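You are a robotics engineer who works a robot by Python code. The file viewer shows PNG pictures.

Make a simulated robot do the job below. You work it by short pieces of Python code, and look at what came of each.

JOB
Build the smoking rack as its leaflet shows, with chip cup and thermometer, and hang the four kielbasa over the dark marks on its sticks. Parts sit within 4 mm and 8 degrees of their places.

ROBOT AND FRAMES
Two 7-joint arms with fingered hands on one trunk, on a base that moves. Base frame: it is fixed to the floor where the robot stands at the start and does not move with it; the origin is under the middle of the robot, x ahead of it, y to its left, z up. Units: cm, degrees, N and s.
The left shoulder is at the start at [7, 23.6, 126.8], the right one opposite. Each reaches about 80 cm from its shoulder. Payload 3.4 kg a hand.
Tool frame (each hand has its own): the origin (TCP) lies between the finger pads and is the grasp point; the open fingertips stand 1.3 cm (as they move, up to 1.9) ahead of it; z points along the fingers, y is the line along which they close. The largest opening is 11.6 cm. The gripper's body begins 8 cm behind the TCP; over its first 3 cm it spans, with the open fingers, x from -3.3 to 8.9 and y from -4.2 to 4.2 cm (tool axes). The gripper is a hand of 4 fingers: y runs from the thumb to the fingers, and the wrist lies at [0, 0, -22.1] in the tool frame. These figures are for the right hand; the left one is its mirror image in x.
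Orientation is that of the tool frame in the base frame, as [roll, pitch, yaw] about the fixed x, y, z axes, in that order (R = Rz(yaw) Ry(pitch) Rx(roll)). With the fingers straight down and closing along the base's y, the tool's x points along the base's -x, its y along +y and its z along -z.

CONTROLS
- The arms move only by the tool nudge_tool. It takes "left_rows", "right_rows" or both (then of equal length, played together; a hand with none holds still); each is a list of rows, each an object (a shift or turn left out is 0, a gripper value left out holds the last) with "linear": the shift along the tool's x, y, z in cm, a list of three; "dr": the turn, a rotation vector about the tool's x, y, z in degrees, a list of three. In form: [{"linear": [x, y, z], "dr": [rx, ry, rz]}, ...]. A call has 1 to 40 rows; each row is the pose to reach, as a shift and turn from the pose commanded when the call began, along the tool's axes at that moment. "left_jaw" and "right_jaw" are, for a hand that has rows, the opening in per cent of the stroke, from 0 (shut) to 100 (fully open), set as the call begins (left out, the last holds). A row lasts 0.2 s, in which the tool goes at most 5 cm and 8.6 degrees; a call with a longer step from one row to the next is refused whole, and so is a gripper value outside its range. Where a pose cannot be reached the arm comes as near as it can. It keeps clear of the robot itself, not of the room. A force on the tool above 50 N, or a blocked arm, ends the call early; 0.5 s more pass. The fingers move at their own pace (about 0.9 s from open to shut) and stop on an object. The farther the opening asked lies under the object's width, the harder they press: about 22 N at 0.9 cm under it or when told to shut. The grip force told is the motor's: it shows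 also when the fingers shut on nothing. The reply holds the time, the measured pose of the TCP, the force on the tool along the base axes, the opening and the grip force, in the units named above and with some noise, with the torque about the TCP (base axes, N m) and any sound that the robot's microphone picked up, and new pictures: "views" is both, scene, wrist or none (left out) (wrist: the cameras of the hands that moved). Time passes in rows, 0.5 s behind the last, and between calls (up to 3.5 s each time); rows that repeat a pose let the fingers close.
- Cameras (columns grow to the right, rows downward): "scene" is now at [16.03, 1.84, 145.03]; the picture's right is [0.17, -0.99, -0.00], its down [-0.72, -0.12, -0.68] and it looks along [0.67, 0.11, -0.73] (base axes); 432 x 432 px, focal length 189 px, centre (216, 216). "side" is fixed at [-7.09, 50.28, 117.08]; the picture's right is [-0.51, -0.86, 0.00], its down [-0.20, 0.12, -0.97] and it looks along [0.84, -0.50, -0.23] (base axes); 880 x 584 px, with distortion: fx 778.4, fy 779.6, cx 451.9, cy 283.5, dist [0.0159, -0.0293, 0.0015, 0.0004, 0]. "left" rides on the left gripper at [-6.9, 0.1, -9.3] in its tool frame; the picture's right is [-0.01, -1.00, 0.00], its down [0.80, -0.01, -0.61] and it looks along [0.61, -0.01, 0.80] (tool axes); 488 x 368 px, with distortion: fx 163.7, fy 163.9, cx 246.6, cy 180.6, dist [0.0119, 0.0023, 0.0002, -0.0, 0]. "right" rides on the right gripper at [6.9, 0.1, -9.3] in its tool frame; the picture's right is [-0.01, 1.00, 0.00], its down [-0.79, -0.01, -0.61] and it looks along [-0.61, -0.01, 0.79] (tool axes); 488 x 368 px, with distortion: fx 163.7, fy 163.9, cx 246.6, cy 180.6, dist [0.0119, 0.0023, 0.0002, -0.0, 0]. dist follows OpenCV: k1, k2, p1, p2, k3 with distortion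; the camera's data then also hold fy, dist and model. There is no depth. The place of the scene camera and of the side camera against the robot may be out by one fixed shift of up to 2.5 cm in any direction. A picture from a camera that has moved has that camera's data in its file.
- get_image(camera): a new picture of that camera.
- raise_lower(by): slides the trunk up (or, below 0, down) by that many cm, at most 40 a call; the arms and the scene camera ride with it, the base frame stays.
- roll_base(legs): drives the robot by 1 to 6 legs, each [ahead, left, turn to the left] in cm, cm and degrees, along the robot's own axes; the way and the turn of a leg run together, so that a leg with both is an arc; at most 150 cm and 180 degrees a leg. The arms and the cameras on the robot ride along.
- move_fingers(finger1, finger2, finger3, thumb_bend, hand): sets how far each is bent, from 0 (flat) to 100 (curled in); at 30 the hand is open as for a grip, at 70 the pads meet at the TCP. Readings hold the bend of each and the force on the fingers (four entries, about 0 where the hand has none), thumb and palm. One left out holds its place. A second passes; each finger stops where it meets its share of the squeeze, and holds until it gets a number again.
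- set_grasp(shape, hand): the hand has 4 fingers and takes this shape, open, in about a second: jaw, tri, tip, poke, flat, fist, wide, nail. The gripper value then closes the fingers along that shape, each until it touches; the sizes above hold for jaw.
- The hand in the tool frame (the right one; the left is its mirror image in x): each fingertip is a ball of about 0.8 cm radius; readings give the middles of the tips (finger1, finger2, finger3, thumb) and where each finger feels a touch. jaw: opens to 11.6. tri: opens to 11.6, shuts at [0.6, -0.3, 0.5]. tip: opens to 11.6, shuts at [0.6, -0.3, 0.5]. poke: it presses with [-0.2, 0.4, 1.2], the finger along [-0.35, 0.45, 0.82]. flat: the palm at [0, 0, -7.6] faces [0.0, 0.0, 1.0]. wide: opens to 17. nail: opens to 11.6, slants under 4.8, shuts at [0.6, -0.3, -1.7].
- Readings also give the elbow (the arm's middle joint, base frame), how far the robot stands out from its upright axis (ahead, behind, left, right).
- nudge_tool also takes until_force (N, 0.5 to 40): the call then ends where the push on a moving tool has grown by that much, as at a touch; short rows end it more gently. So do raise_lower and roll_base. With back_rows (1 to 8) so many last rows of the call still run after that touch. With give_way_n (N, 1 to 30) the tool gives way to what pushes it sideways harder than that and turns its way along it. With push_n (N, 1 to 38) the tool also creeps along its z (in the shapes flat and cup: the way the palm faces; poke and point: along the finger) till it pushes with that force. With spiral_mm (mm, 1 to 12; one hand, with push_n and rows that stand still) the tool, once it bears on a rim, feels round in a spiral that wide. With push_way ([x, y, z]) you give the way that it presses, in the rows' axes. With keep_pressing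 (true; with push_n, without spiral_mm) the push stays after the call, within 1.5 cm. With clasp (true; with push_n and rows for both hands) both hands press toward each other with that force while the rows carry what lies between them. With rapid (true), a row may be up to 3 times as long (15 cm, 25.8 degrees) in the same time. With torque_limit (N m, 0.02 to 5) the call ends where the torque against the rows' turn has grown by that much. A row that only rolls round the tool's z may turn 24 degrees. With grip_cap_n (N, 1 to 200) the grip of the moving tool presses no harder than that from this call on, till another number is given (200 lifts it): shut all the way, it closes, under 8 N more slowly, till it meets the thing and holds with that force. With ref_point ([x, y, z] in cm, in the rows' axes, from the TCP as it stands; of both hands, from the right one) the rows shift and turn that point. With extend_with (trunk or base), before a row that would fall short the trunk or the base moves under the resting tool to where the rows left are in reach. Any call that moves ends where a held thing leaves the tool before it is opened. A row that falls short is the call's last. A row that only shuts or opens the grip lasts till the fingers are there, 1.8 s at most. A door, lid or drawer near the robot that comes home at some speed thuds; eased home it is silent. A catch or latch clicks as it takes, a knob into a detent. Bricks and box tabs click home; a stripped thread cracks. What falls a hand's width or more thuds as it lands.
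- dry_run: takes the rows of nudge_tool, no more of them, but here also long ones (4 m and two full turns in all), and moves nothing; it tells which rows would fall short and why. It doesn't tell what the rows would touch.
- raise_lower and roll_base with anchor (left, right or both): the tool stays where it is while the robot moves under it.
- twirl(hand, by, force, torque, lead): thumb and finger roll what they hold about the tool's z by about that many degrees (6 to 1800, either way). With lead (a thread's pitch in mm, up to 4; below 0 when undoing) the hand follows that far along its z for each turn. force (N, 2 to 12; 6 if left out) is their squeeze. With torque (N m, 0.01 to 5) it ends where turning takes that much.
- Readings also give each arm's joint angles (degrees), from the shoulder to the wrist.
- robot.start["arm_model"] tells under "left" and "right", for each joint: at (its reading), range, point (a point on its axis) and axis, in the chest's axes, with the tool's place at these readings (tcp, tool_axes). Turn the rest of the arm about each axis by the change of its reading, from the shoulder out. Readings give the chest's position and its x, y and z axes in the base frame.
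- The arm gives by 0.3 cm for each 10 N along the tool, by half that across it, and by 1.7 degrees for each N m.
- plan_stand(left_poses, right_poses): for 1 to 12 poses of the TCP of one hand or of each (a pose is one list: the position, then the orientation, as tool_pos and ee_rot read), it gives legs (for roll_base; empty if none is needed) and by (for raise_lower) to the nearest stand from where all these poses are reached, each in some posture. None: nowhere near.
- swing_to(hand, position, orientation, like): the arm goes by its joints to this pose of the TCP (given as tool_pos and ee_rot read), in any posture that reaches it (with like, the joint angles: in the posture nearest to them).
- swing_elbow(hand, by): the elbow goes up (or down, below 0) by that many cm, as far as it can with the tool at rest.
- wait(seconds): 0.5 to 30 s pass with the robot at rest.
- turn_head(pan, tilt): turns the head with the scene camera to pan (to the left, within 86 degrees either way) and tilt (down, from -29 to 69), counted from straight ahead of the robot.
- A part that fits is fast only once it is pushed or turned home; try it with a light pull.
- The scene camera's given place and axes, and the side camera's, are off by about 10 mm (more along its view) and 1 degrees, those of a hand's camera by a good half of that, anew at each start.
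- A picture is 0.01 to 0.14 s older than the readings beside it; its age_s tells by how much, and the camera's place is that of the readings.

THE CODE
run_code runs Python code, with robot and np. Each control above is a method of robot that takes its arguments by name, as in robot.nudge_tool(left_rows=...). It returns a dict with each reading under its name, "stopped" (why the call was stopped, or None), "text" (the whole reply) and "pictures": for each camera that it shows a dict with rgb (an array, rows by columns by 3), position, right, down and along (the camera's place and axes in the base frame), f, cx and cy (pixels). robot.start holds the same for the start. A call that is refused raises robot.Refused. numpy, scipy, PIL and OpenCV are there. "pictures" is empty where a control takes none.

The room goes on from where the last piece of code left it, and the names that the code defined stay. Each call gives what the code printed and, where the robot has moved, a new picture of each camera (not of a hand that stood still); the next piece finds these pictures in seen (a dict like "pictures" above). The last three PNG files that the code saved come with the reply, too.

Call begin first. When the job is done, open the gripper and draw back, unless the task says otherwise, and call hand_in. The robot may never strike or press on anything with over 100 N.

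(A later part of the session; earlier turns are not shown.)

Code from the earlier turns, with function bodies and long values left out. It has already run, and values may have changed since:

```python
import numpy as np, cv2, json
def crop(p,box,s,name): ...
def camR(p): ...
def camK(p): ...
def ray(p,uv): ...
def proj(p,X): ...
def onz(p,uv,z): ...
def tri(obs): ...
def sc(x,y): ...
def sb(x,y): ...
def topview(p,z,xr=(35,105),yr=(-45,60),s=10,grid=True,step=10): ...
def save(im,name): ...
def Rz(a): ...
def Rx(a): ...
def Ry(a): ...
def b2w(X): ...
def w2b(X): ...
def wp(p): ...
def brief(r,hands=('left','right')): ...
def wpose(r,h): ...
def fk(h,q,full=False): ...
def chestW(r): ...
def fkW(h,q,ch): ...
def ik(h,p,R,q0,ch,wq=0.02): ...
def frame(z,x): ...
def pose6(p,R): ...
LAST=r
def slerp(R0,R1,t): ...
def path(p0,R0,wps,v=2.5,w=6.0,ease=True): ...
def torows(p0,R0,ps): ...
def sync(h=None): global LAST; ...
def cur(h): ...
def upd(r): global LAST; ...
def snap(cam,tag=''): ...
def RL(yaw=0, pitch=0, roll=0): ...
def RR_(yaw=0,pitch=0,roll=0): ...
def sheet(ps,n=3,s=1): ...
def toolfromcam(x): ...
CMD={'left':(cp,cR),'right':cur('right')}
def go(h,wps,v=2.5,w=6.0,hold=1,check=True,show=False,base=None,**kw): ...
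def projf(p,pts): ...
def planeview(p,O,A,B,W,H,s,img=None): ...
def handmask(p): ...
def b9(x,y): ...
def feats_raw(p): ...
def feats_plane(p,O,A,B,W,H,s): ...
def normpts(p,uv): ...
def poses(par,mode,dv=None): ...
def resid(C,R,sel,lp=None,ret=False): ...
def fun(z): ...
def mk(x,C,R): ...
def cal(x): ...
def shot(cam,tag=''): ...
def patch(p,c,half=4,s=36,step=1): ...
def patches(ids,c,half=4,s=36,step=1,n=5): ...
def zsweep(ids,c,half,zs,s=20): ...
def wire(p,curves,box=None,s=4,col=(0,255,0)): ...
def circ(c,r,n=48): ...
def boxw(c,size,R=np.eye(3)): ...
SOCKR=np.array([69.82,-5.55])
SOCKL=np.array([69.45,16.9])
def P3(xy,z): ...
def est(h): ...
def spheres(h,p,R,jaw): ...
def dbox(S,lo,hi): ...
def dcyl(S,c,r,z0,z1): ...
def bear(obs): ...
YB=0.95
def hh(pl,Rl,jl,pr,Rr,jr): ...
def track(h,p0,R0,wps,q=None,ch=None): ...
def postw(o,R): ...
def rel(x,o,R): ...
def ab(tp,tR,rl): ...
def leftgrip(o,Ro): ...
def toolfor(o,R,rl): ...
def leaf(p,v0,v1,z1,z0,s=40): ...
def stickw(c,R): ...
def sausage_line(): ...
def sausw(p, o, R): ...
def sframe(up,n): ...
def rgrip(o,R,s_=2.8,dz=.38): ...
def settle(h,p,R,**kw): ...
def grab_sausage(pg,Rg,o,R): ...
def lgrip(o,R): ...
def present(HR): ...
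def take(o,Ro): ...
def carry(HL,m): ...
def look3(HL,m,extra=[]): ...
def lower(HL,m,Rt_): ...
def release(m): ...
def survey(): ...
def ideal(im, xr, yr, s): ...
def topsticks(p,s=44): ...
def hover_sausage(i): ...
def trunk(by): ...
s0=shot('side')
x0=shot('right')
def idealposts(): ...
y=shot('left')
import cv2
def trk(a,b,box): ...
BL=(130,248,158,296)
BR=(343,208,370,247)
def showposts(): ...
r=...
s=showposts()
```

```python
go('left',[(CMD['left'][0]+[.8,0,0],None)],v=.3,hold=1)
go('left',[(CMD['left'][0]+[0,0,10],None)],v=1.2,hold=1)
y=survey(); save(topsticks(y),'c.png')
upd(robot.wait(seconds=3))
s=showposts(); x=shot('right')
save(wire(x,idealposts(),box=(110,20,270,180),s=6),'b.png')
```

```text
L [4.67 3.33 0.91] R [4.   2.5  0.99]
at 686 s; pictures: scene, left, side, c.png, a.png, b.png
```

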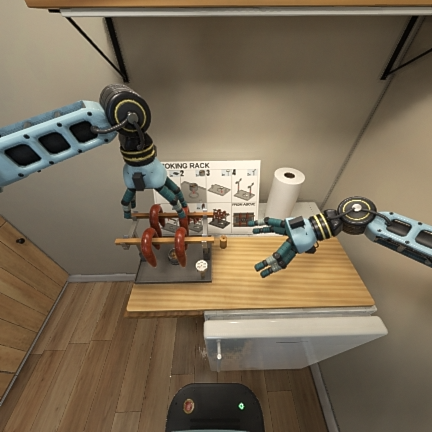

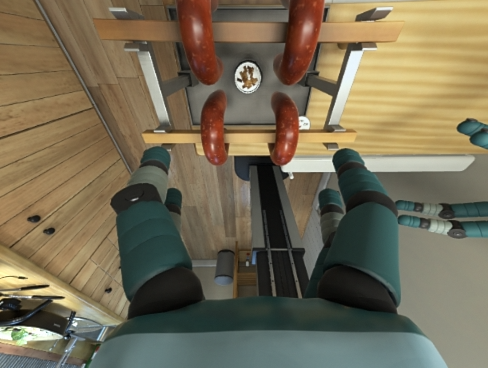

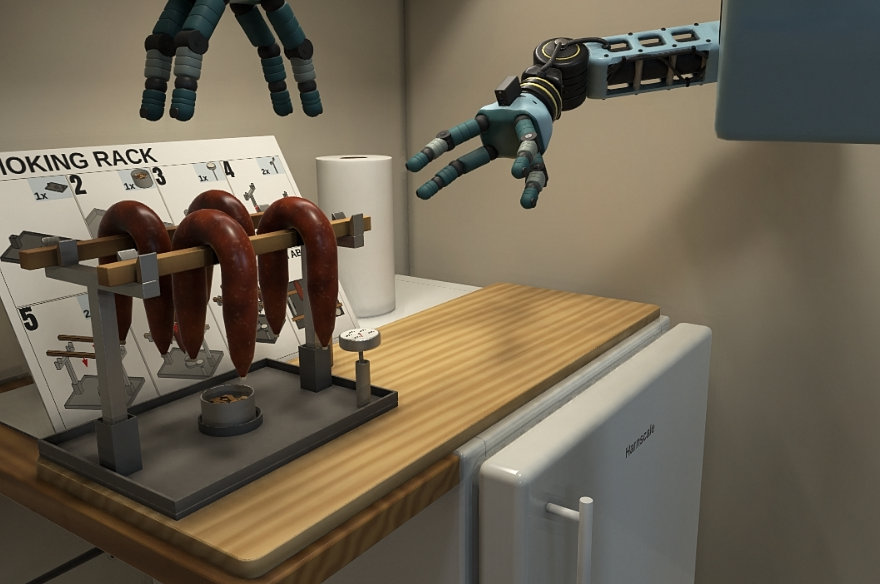

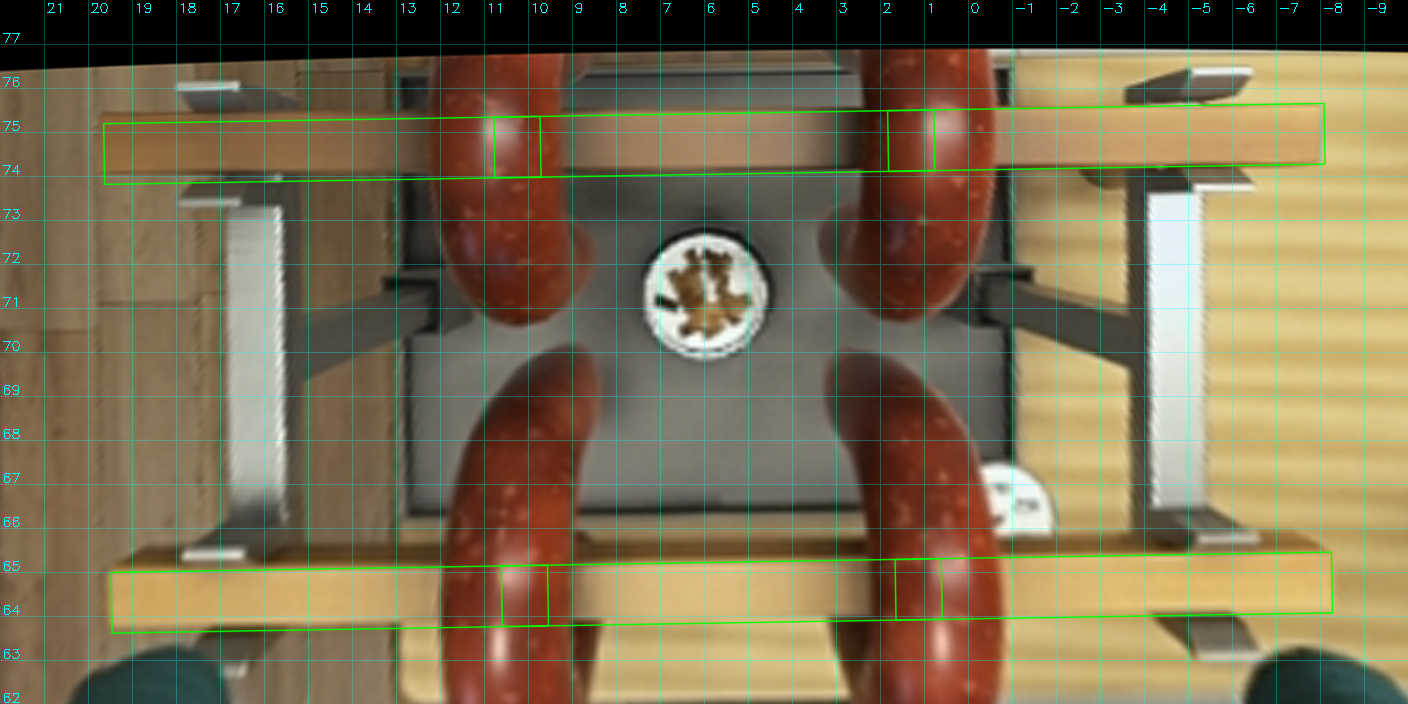

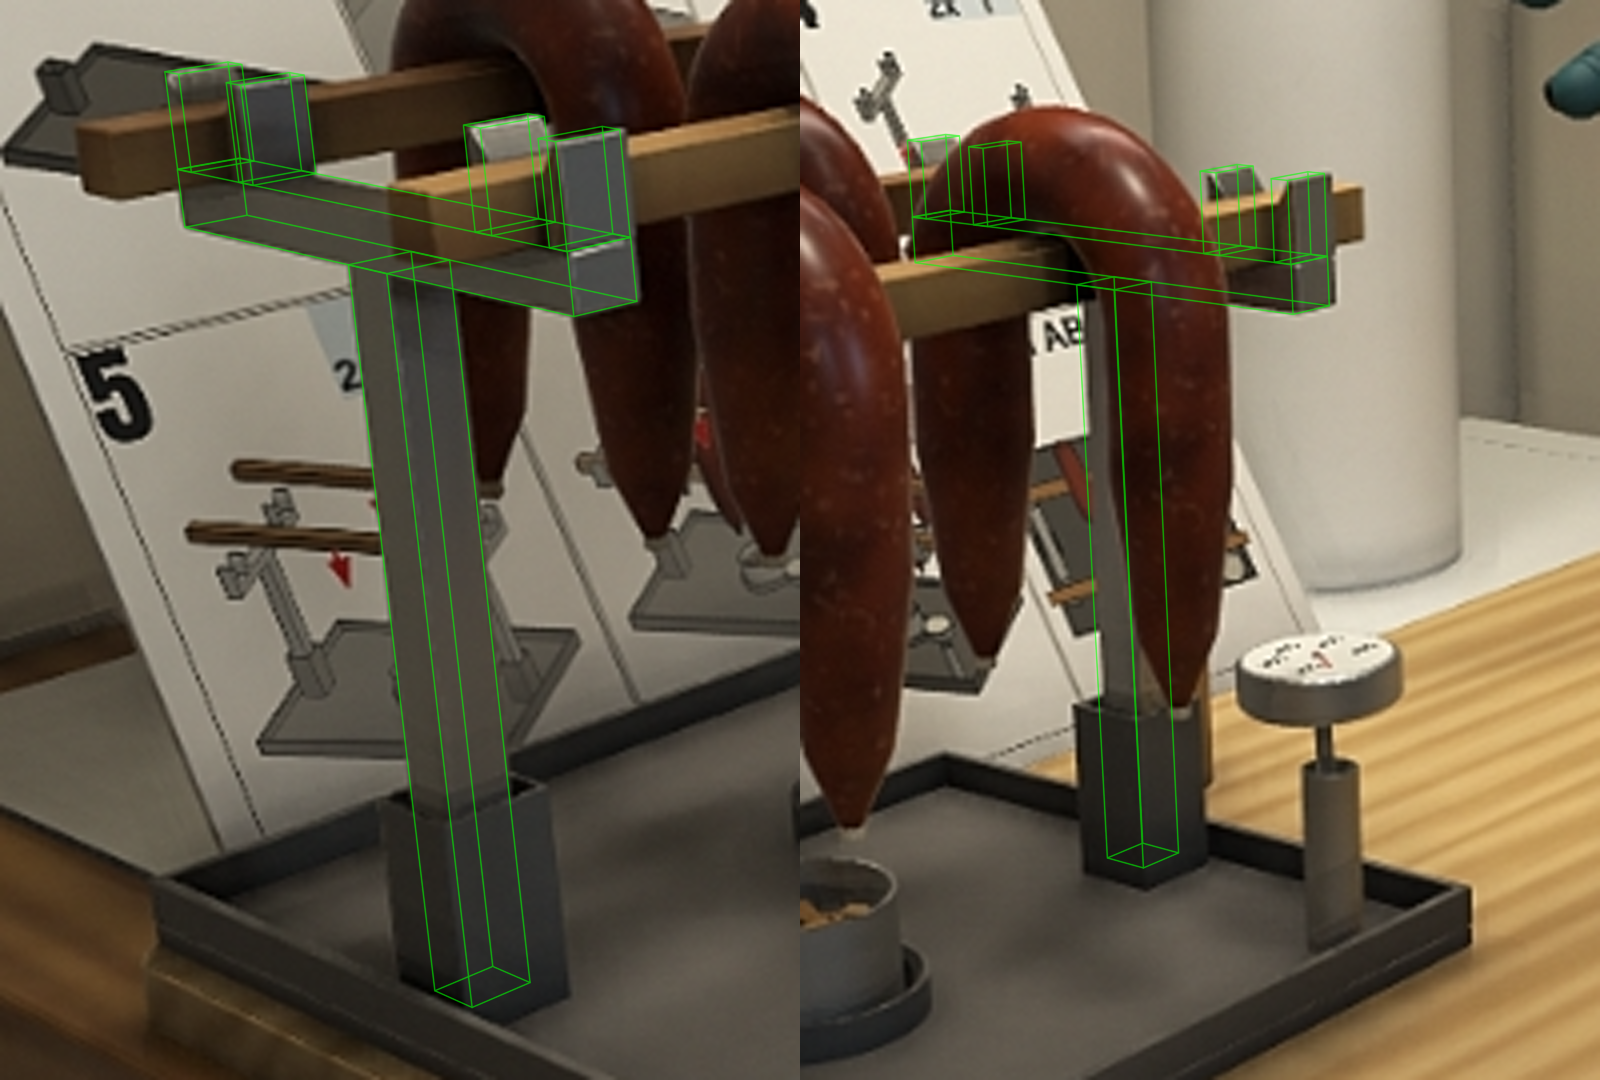

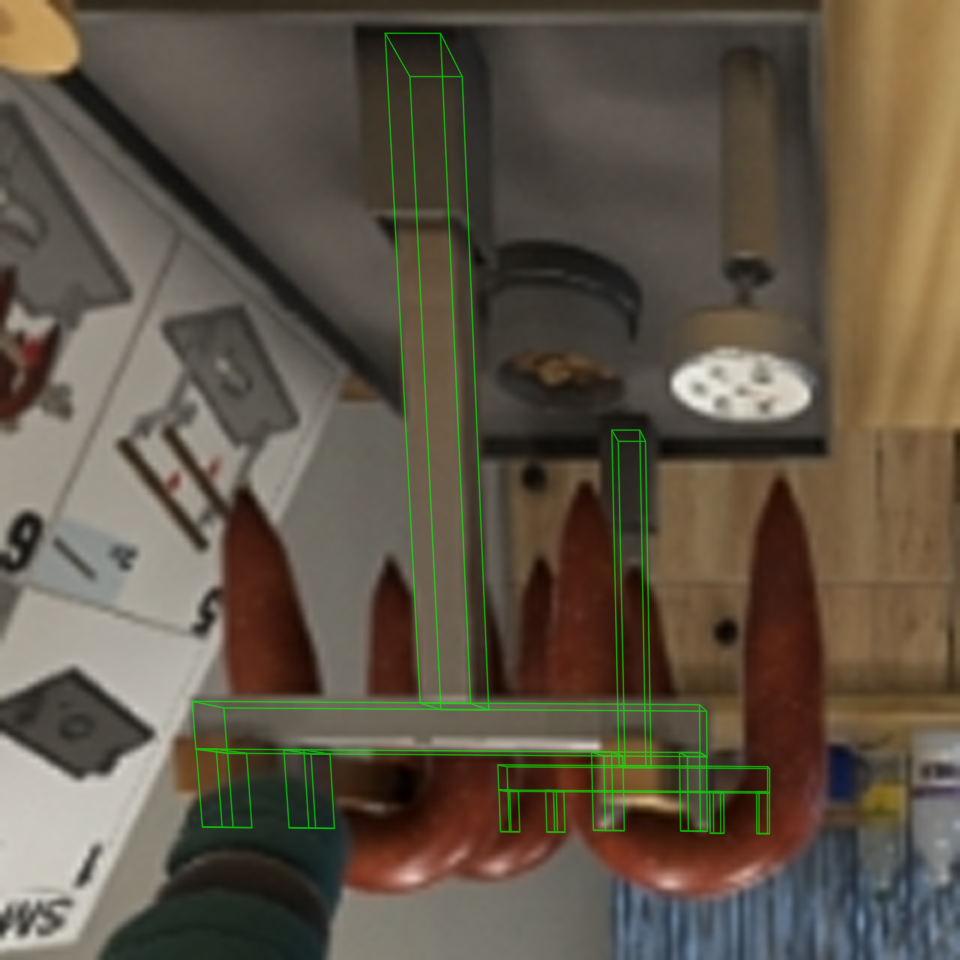

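```python
C0=np.array([69.63,5.68,103.8]); RB=Rz(YB)
ID={k:C0+RB@np.array([a,b,0]) for k,(a,b) in dict(FL=(5.1,4.47),FR=(5.1,-4.47),NL=(-5.1,4.47),NR=(-5.1,-4.47)).items()}
Rs=Rz(YB)@sframe((0,0,1),(0,-1,0))
ims=[]
for side in 'LR':
    vv=(ID['F'+side][1]+ID['N'+side][1])/2
    go('left',[((67.5,vv,115),RL(-180+YB))],hold=3); upd(robot.wait(seconds=1))
    y=shot('left')
    W=sausw(y,ID['F'+side],Rs)+sausw(y,ID['N'+side],Rs)
    ims.append(wire(y,W,box=(170,0,330,200),s=5))
save(np.hstack(ims),'a.png')
s=shot('side'); W=[]
for k in ID: W+=sausw(s,ID[k],Rs)
save(wire(s,W,box=(0,170,400,400),s=3.5),'b.png')
```

```text
at 691 s; pictures: scene, left, side, a.png, b.png
```

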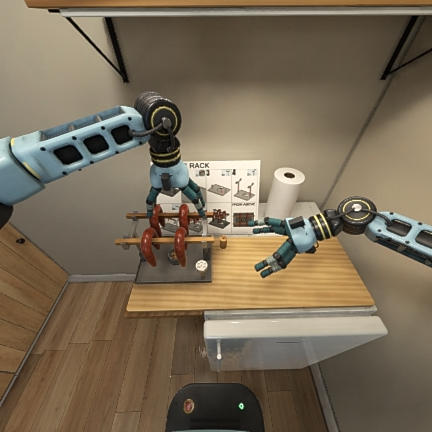

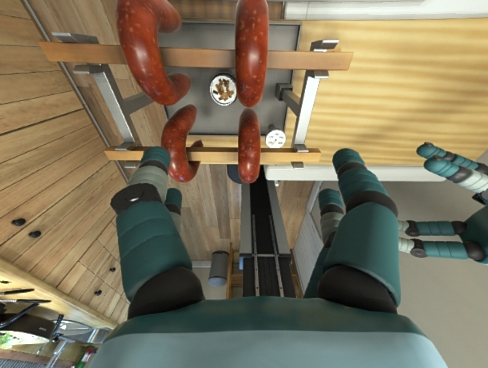

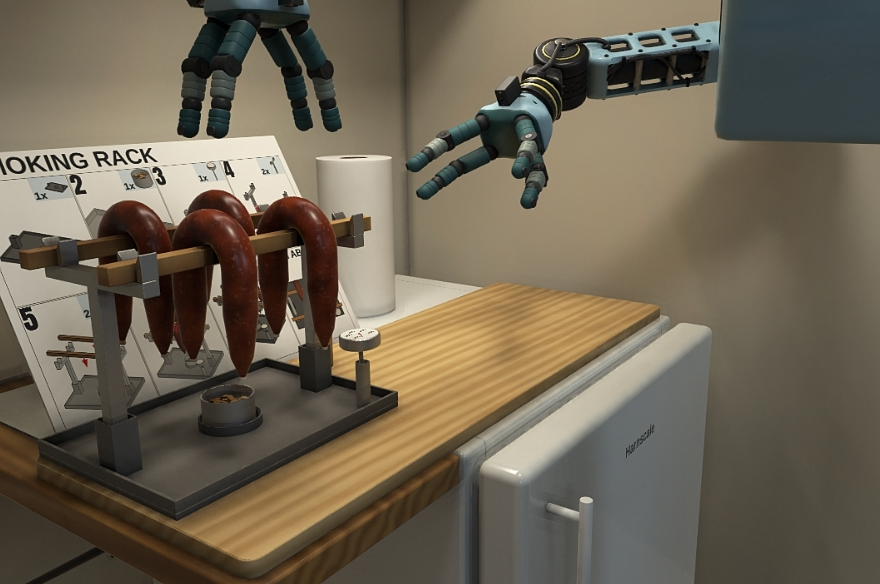

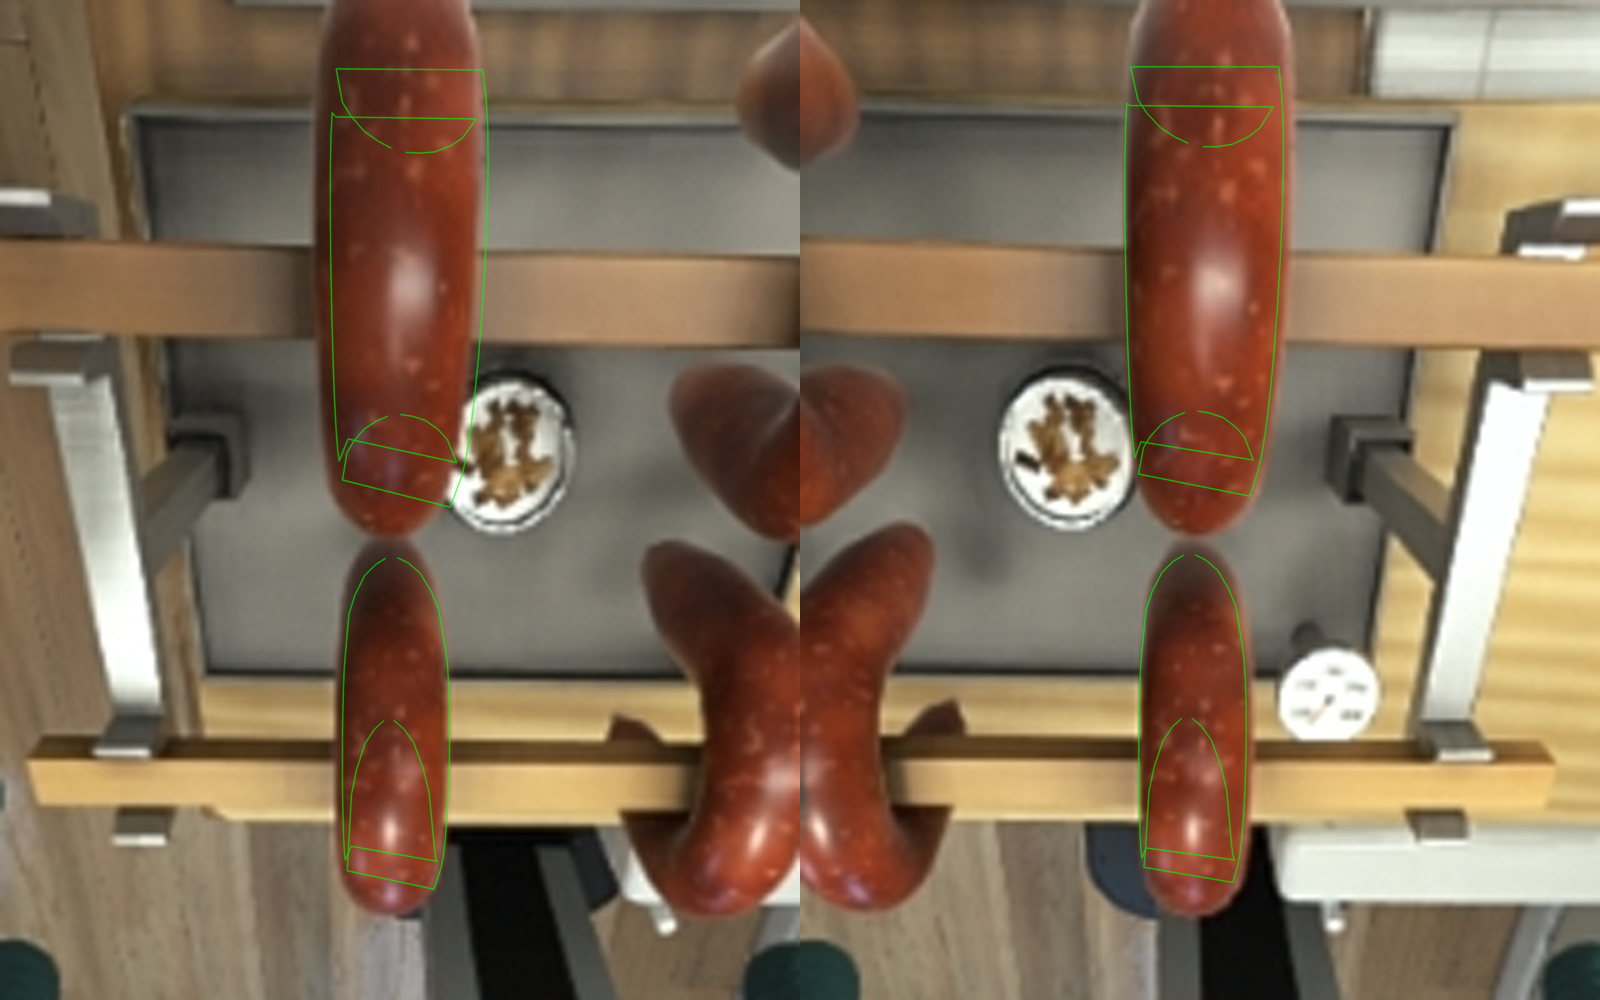

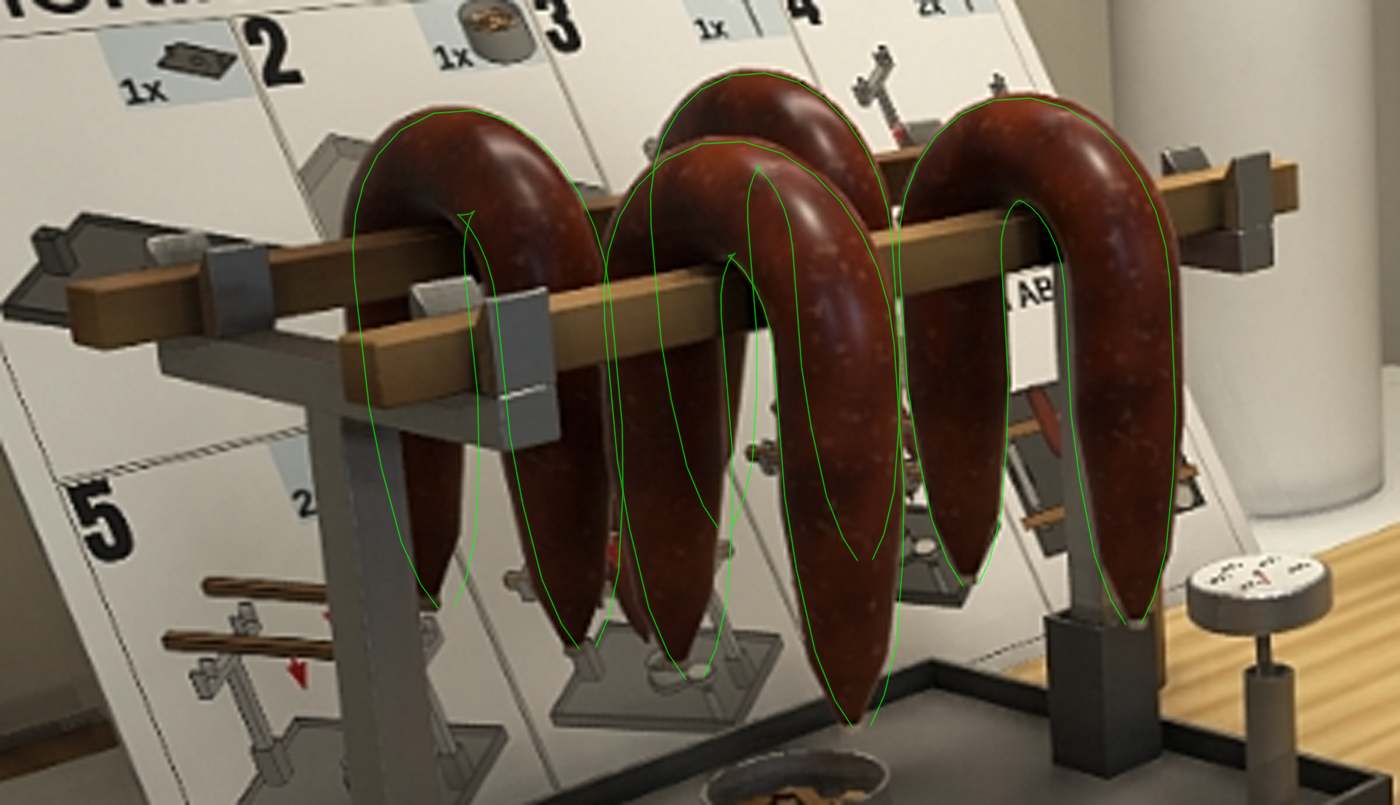

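```python
go('left',[((60,8,120),None),((48,16,120),None)],v=2,jaw=100,show=True)
go('right',[((53,-25,113),None)],v=2,jaw=100,show=True)
upd(robot.wait(seconds=10))
s=showposts()
from PIL import Image
Image.fromarray(np.asarray(s['rgb']).astype(np.uint8)).crop((0,120,440,540)).resize((1320,1260),Image.LANCZOS).save('b.png')
```

```text
stopped: None t 694.5 base [18.14, -0.65, 24.3] W [16.307 -7.972] chestz 129.79
  left pos [ 48.131  15.931 119.91 ] x [-1.    -0.019  0.002] z [-0.002  0.002 -1.   ] F [-0.884 -0.263 -0.3  ] M [ 0.017  0.014 -0.02 ] w 11.54 g 0.0
     elbow [ 33.261  40.974 132.49 ] q [101.1, 73.7, -73.6, 135.3, -68.0, 106.3, -23.6]
   left joints allow a turn about the tool's z of : [150.0, -190.0]
stopped: None t 696.9 base [18.14, -0.65, 24.3] W [16.307 -7.972] chestz 129.74
  right pos [ 52.814 -24.664 113.18 ] x [ 0.    -0.5   -0.866] z [ 0.     0.866 -0.5  ] F [ 0.153  0.589 -0.2  ] M [-0.019  0.03  -0.01 ] w 11.49 g 0.0
     elbow [ 26.595 -59.14  129.06 ] q [59.2, 88.8, -69.9, 124.2, -37.4, 55.0, 11.2]
   right joints allow a turn about the tool's z of : [160.0, -180.0]
L [4.83 3.33 0.84] R [4.   2.5  0.99]
at 707 s; pictures: scene, right, left, side, a.png, b.png
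```

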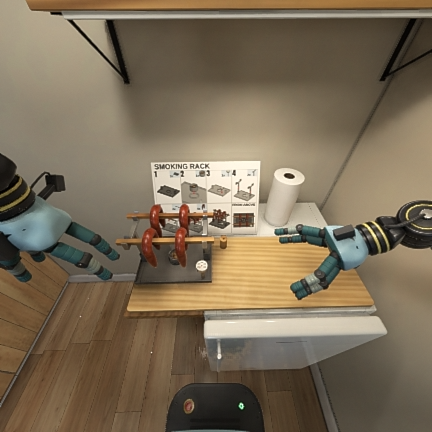

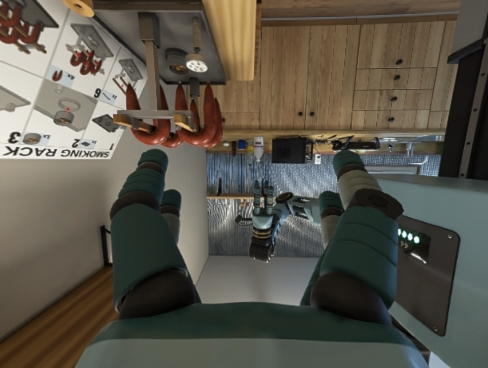

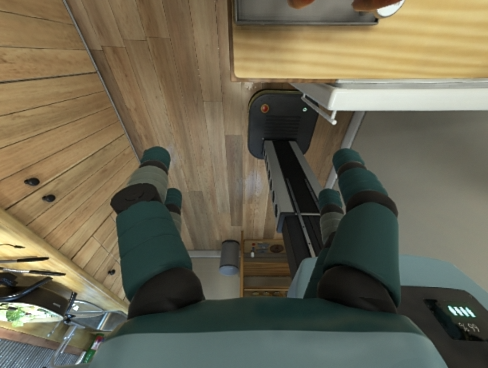

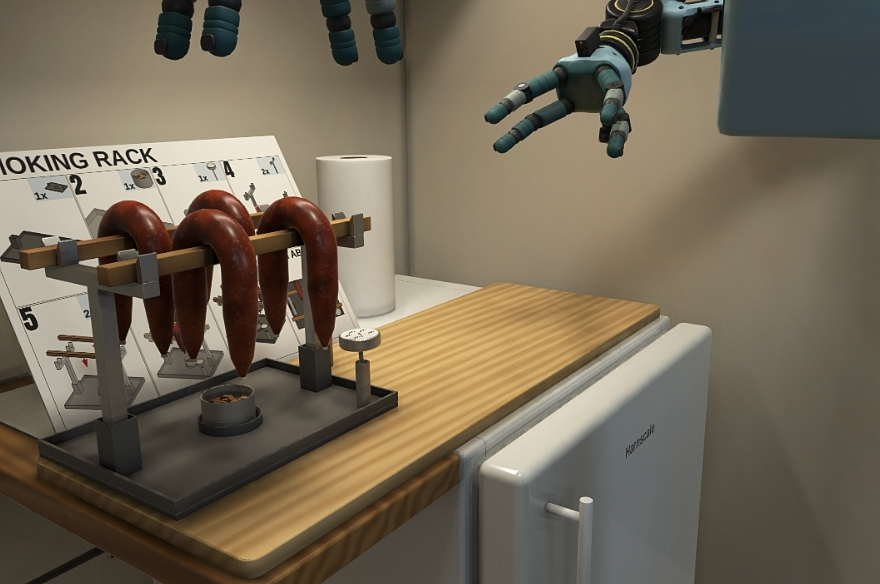

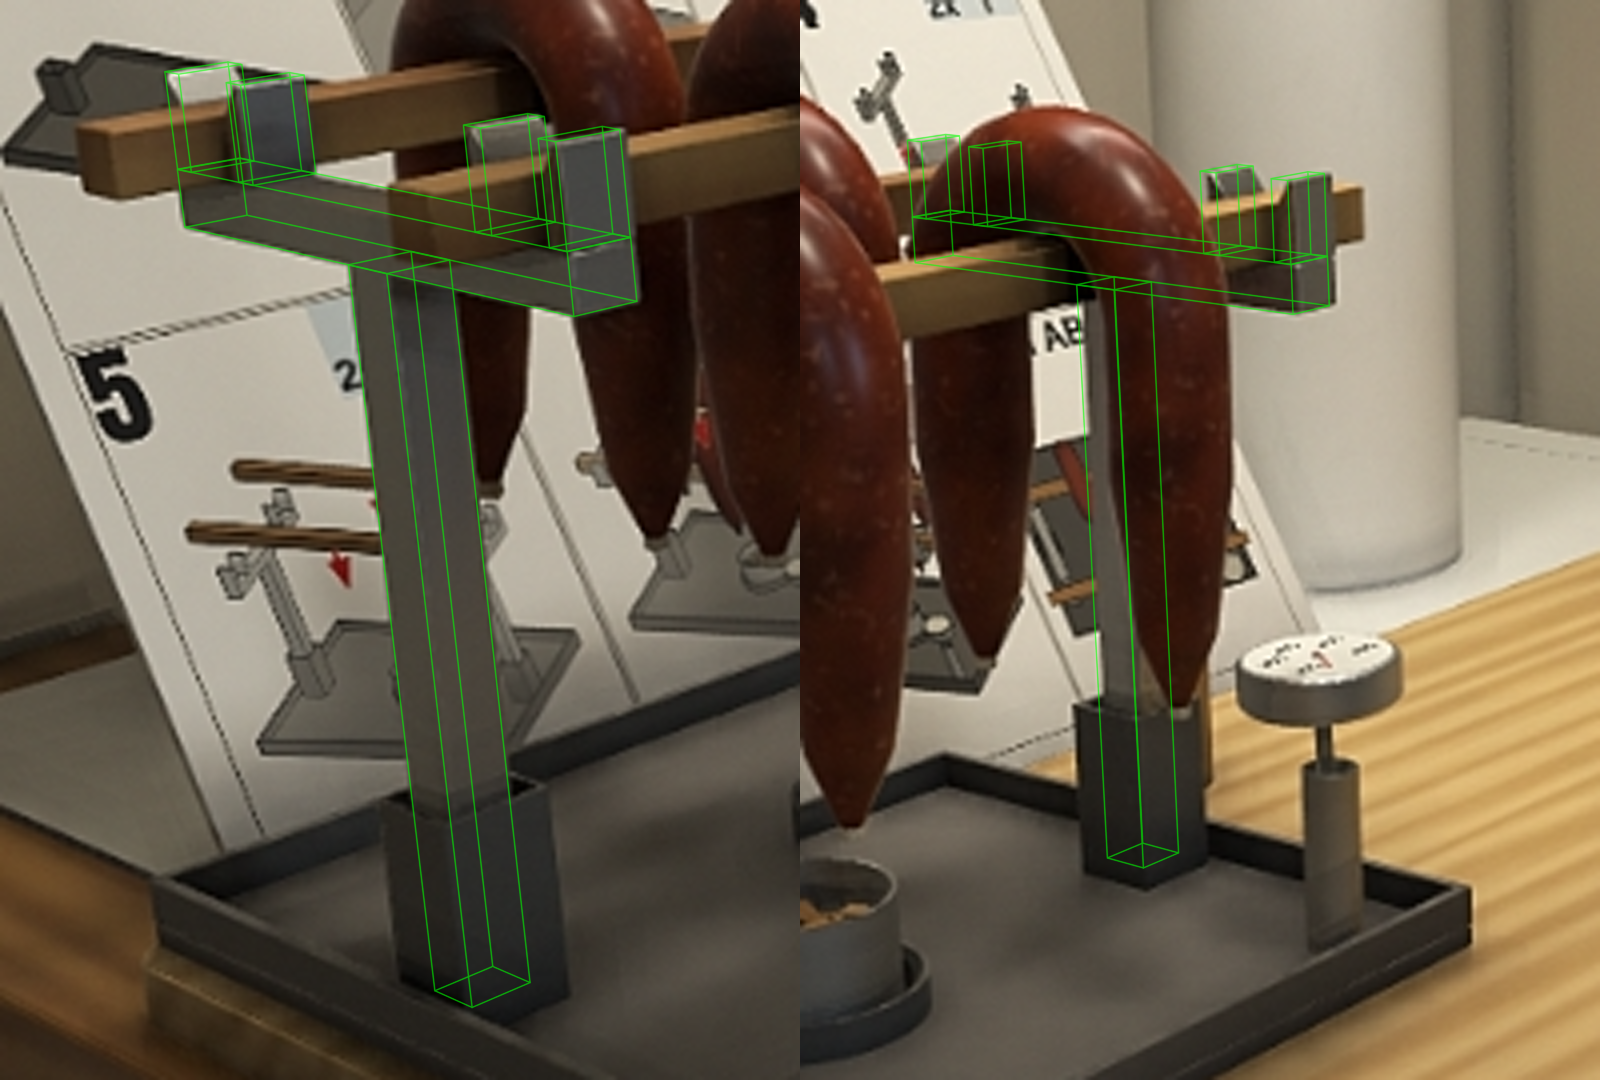

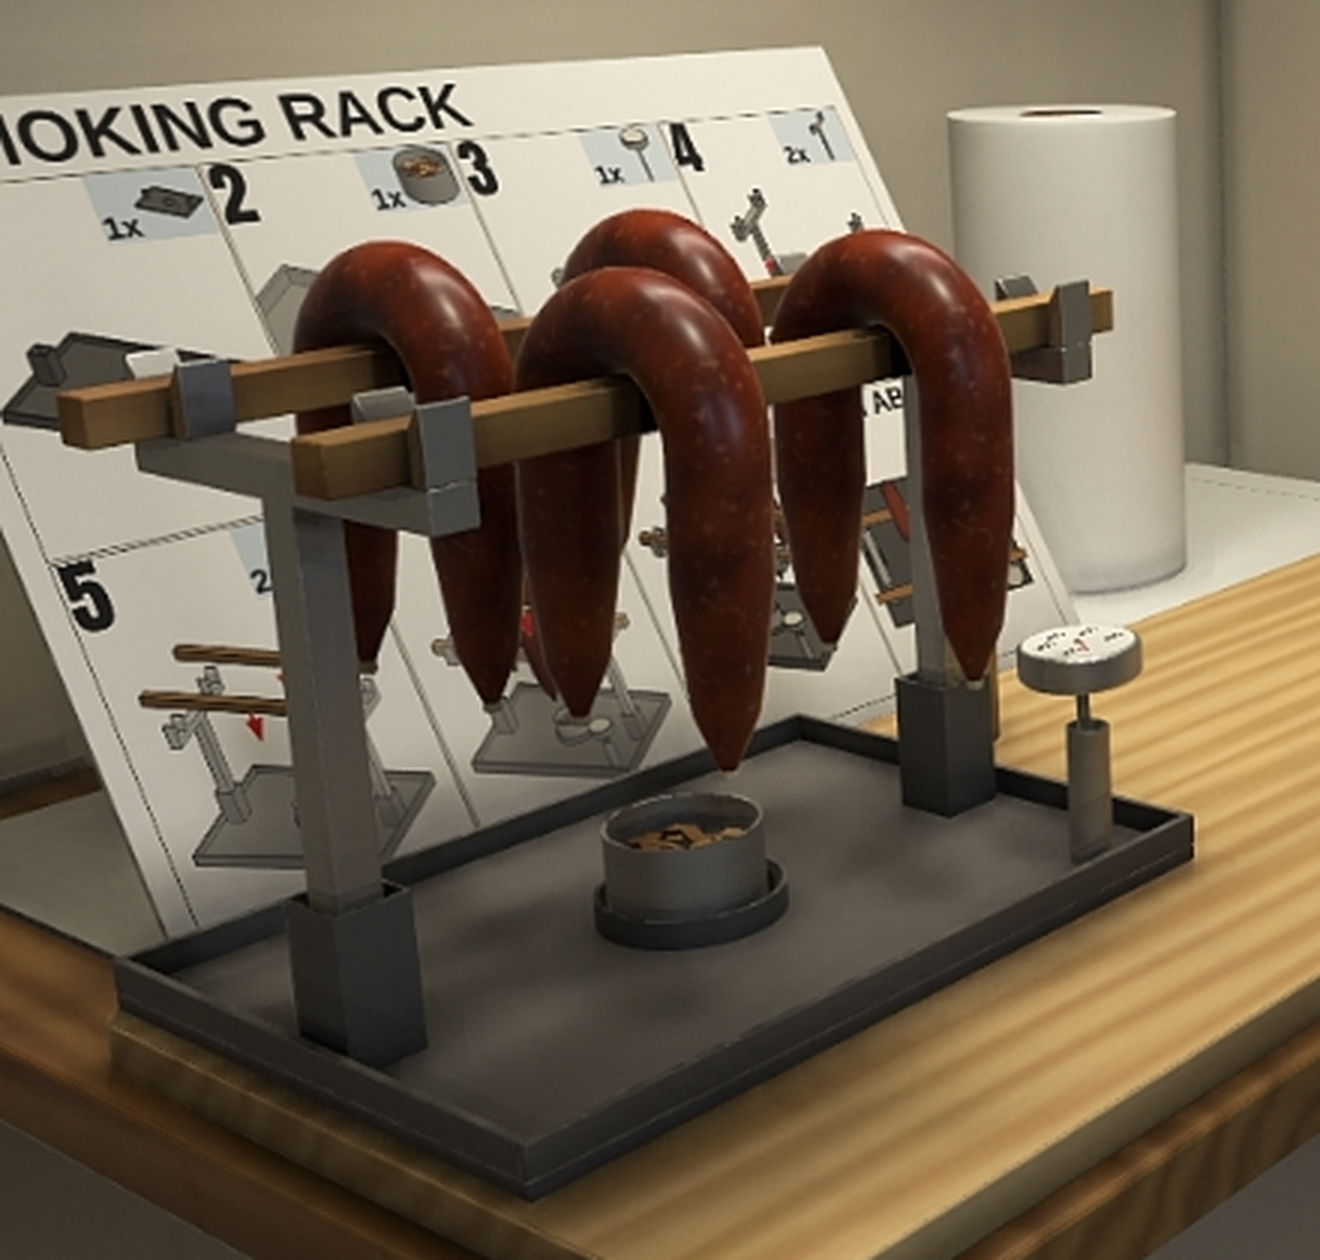

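Request:
hand_in()

```text
Handed in.
```

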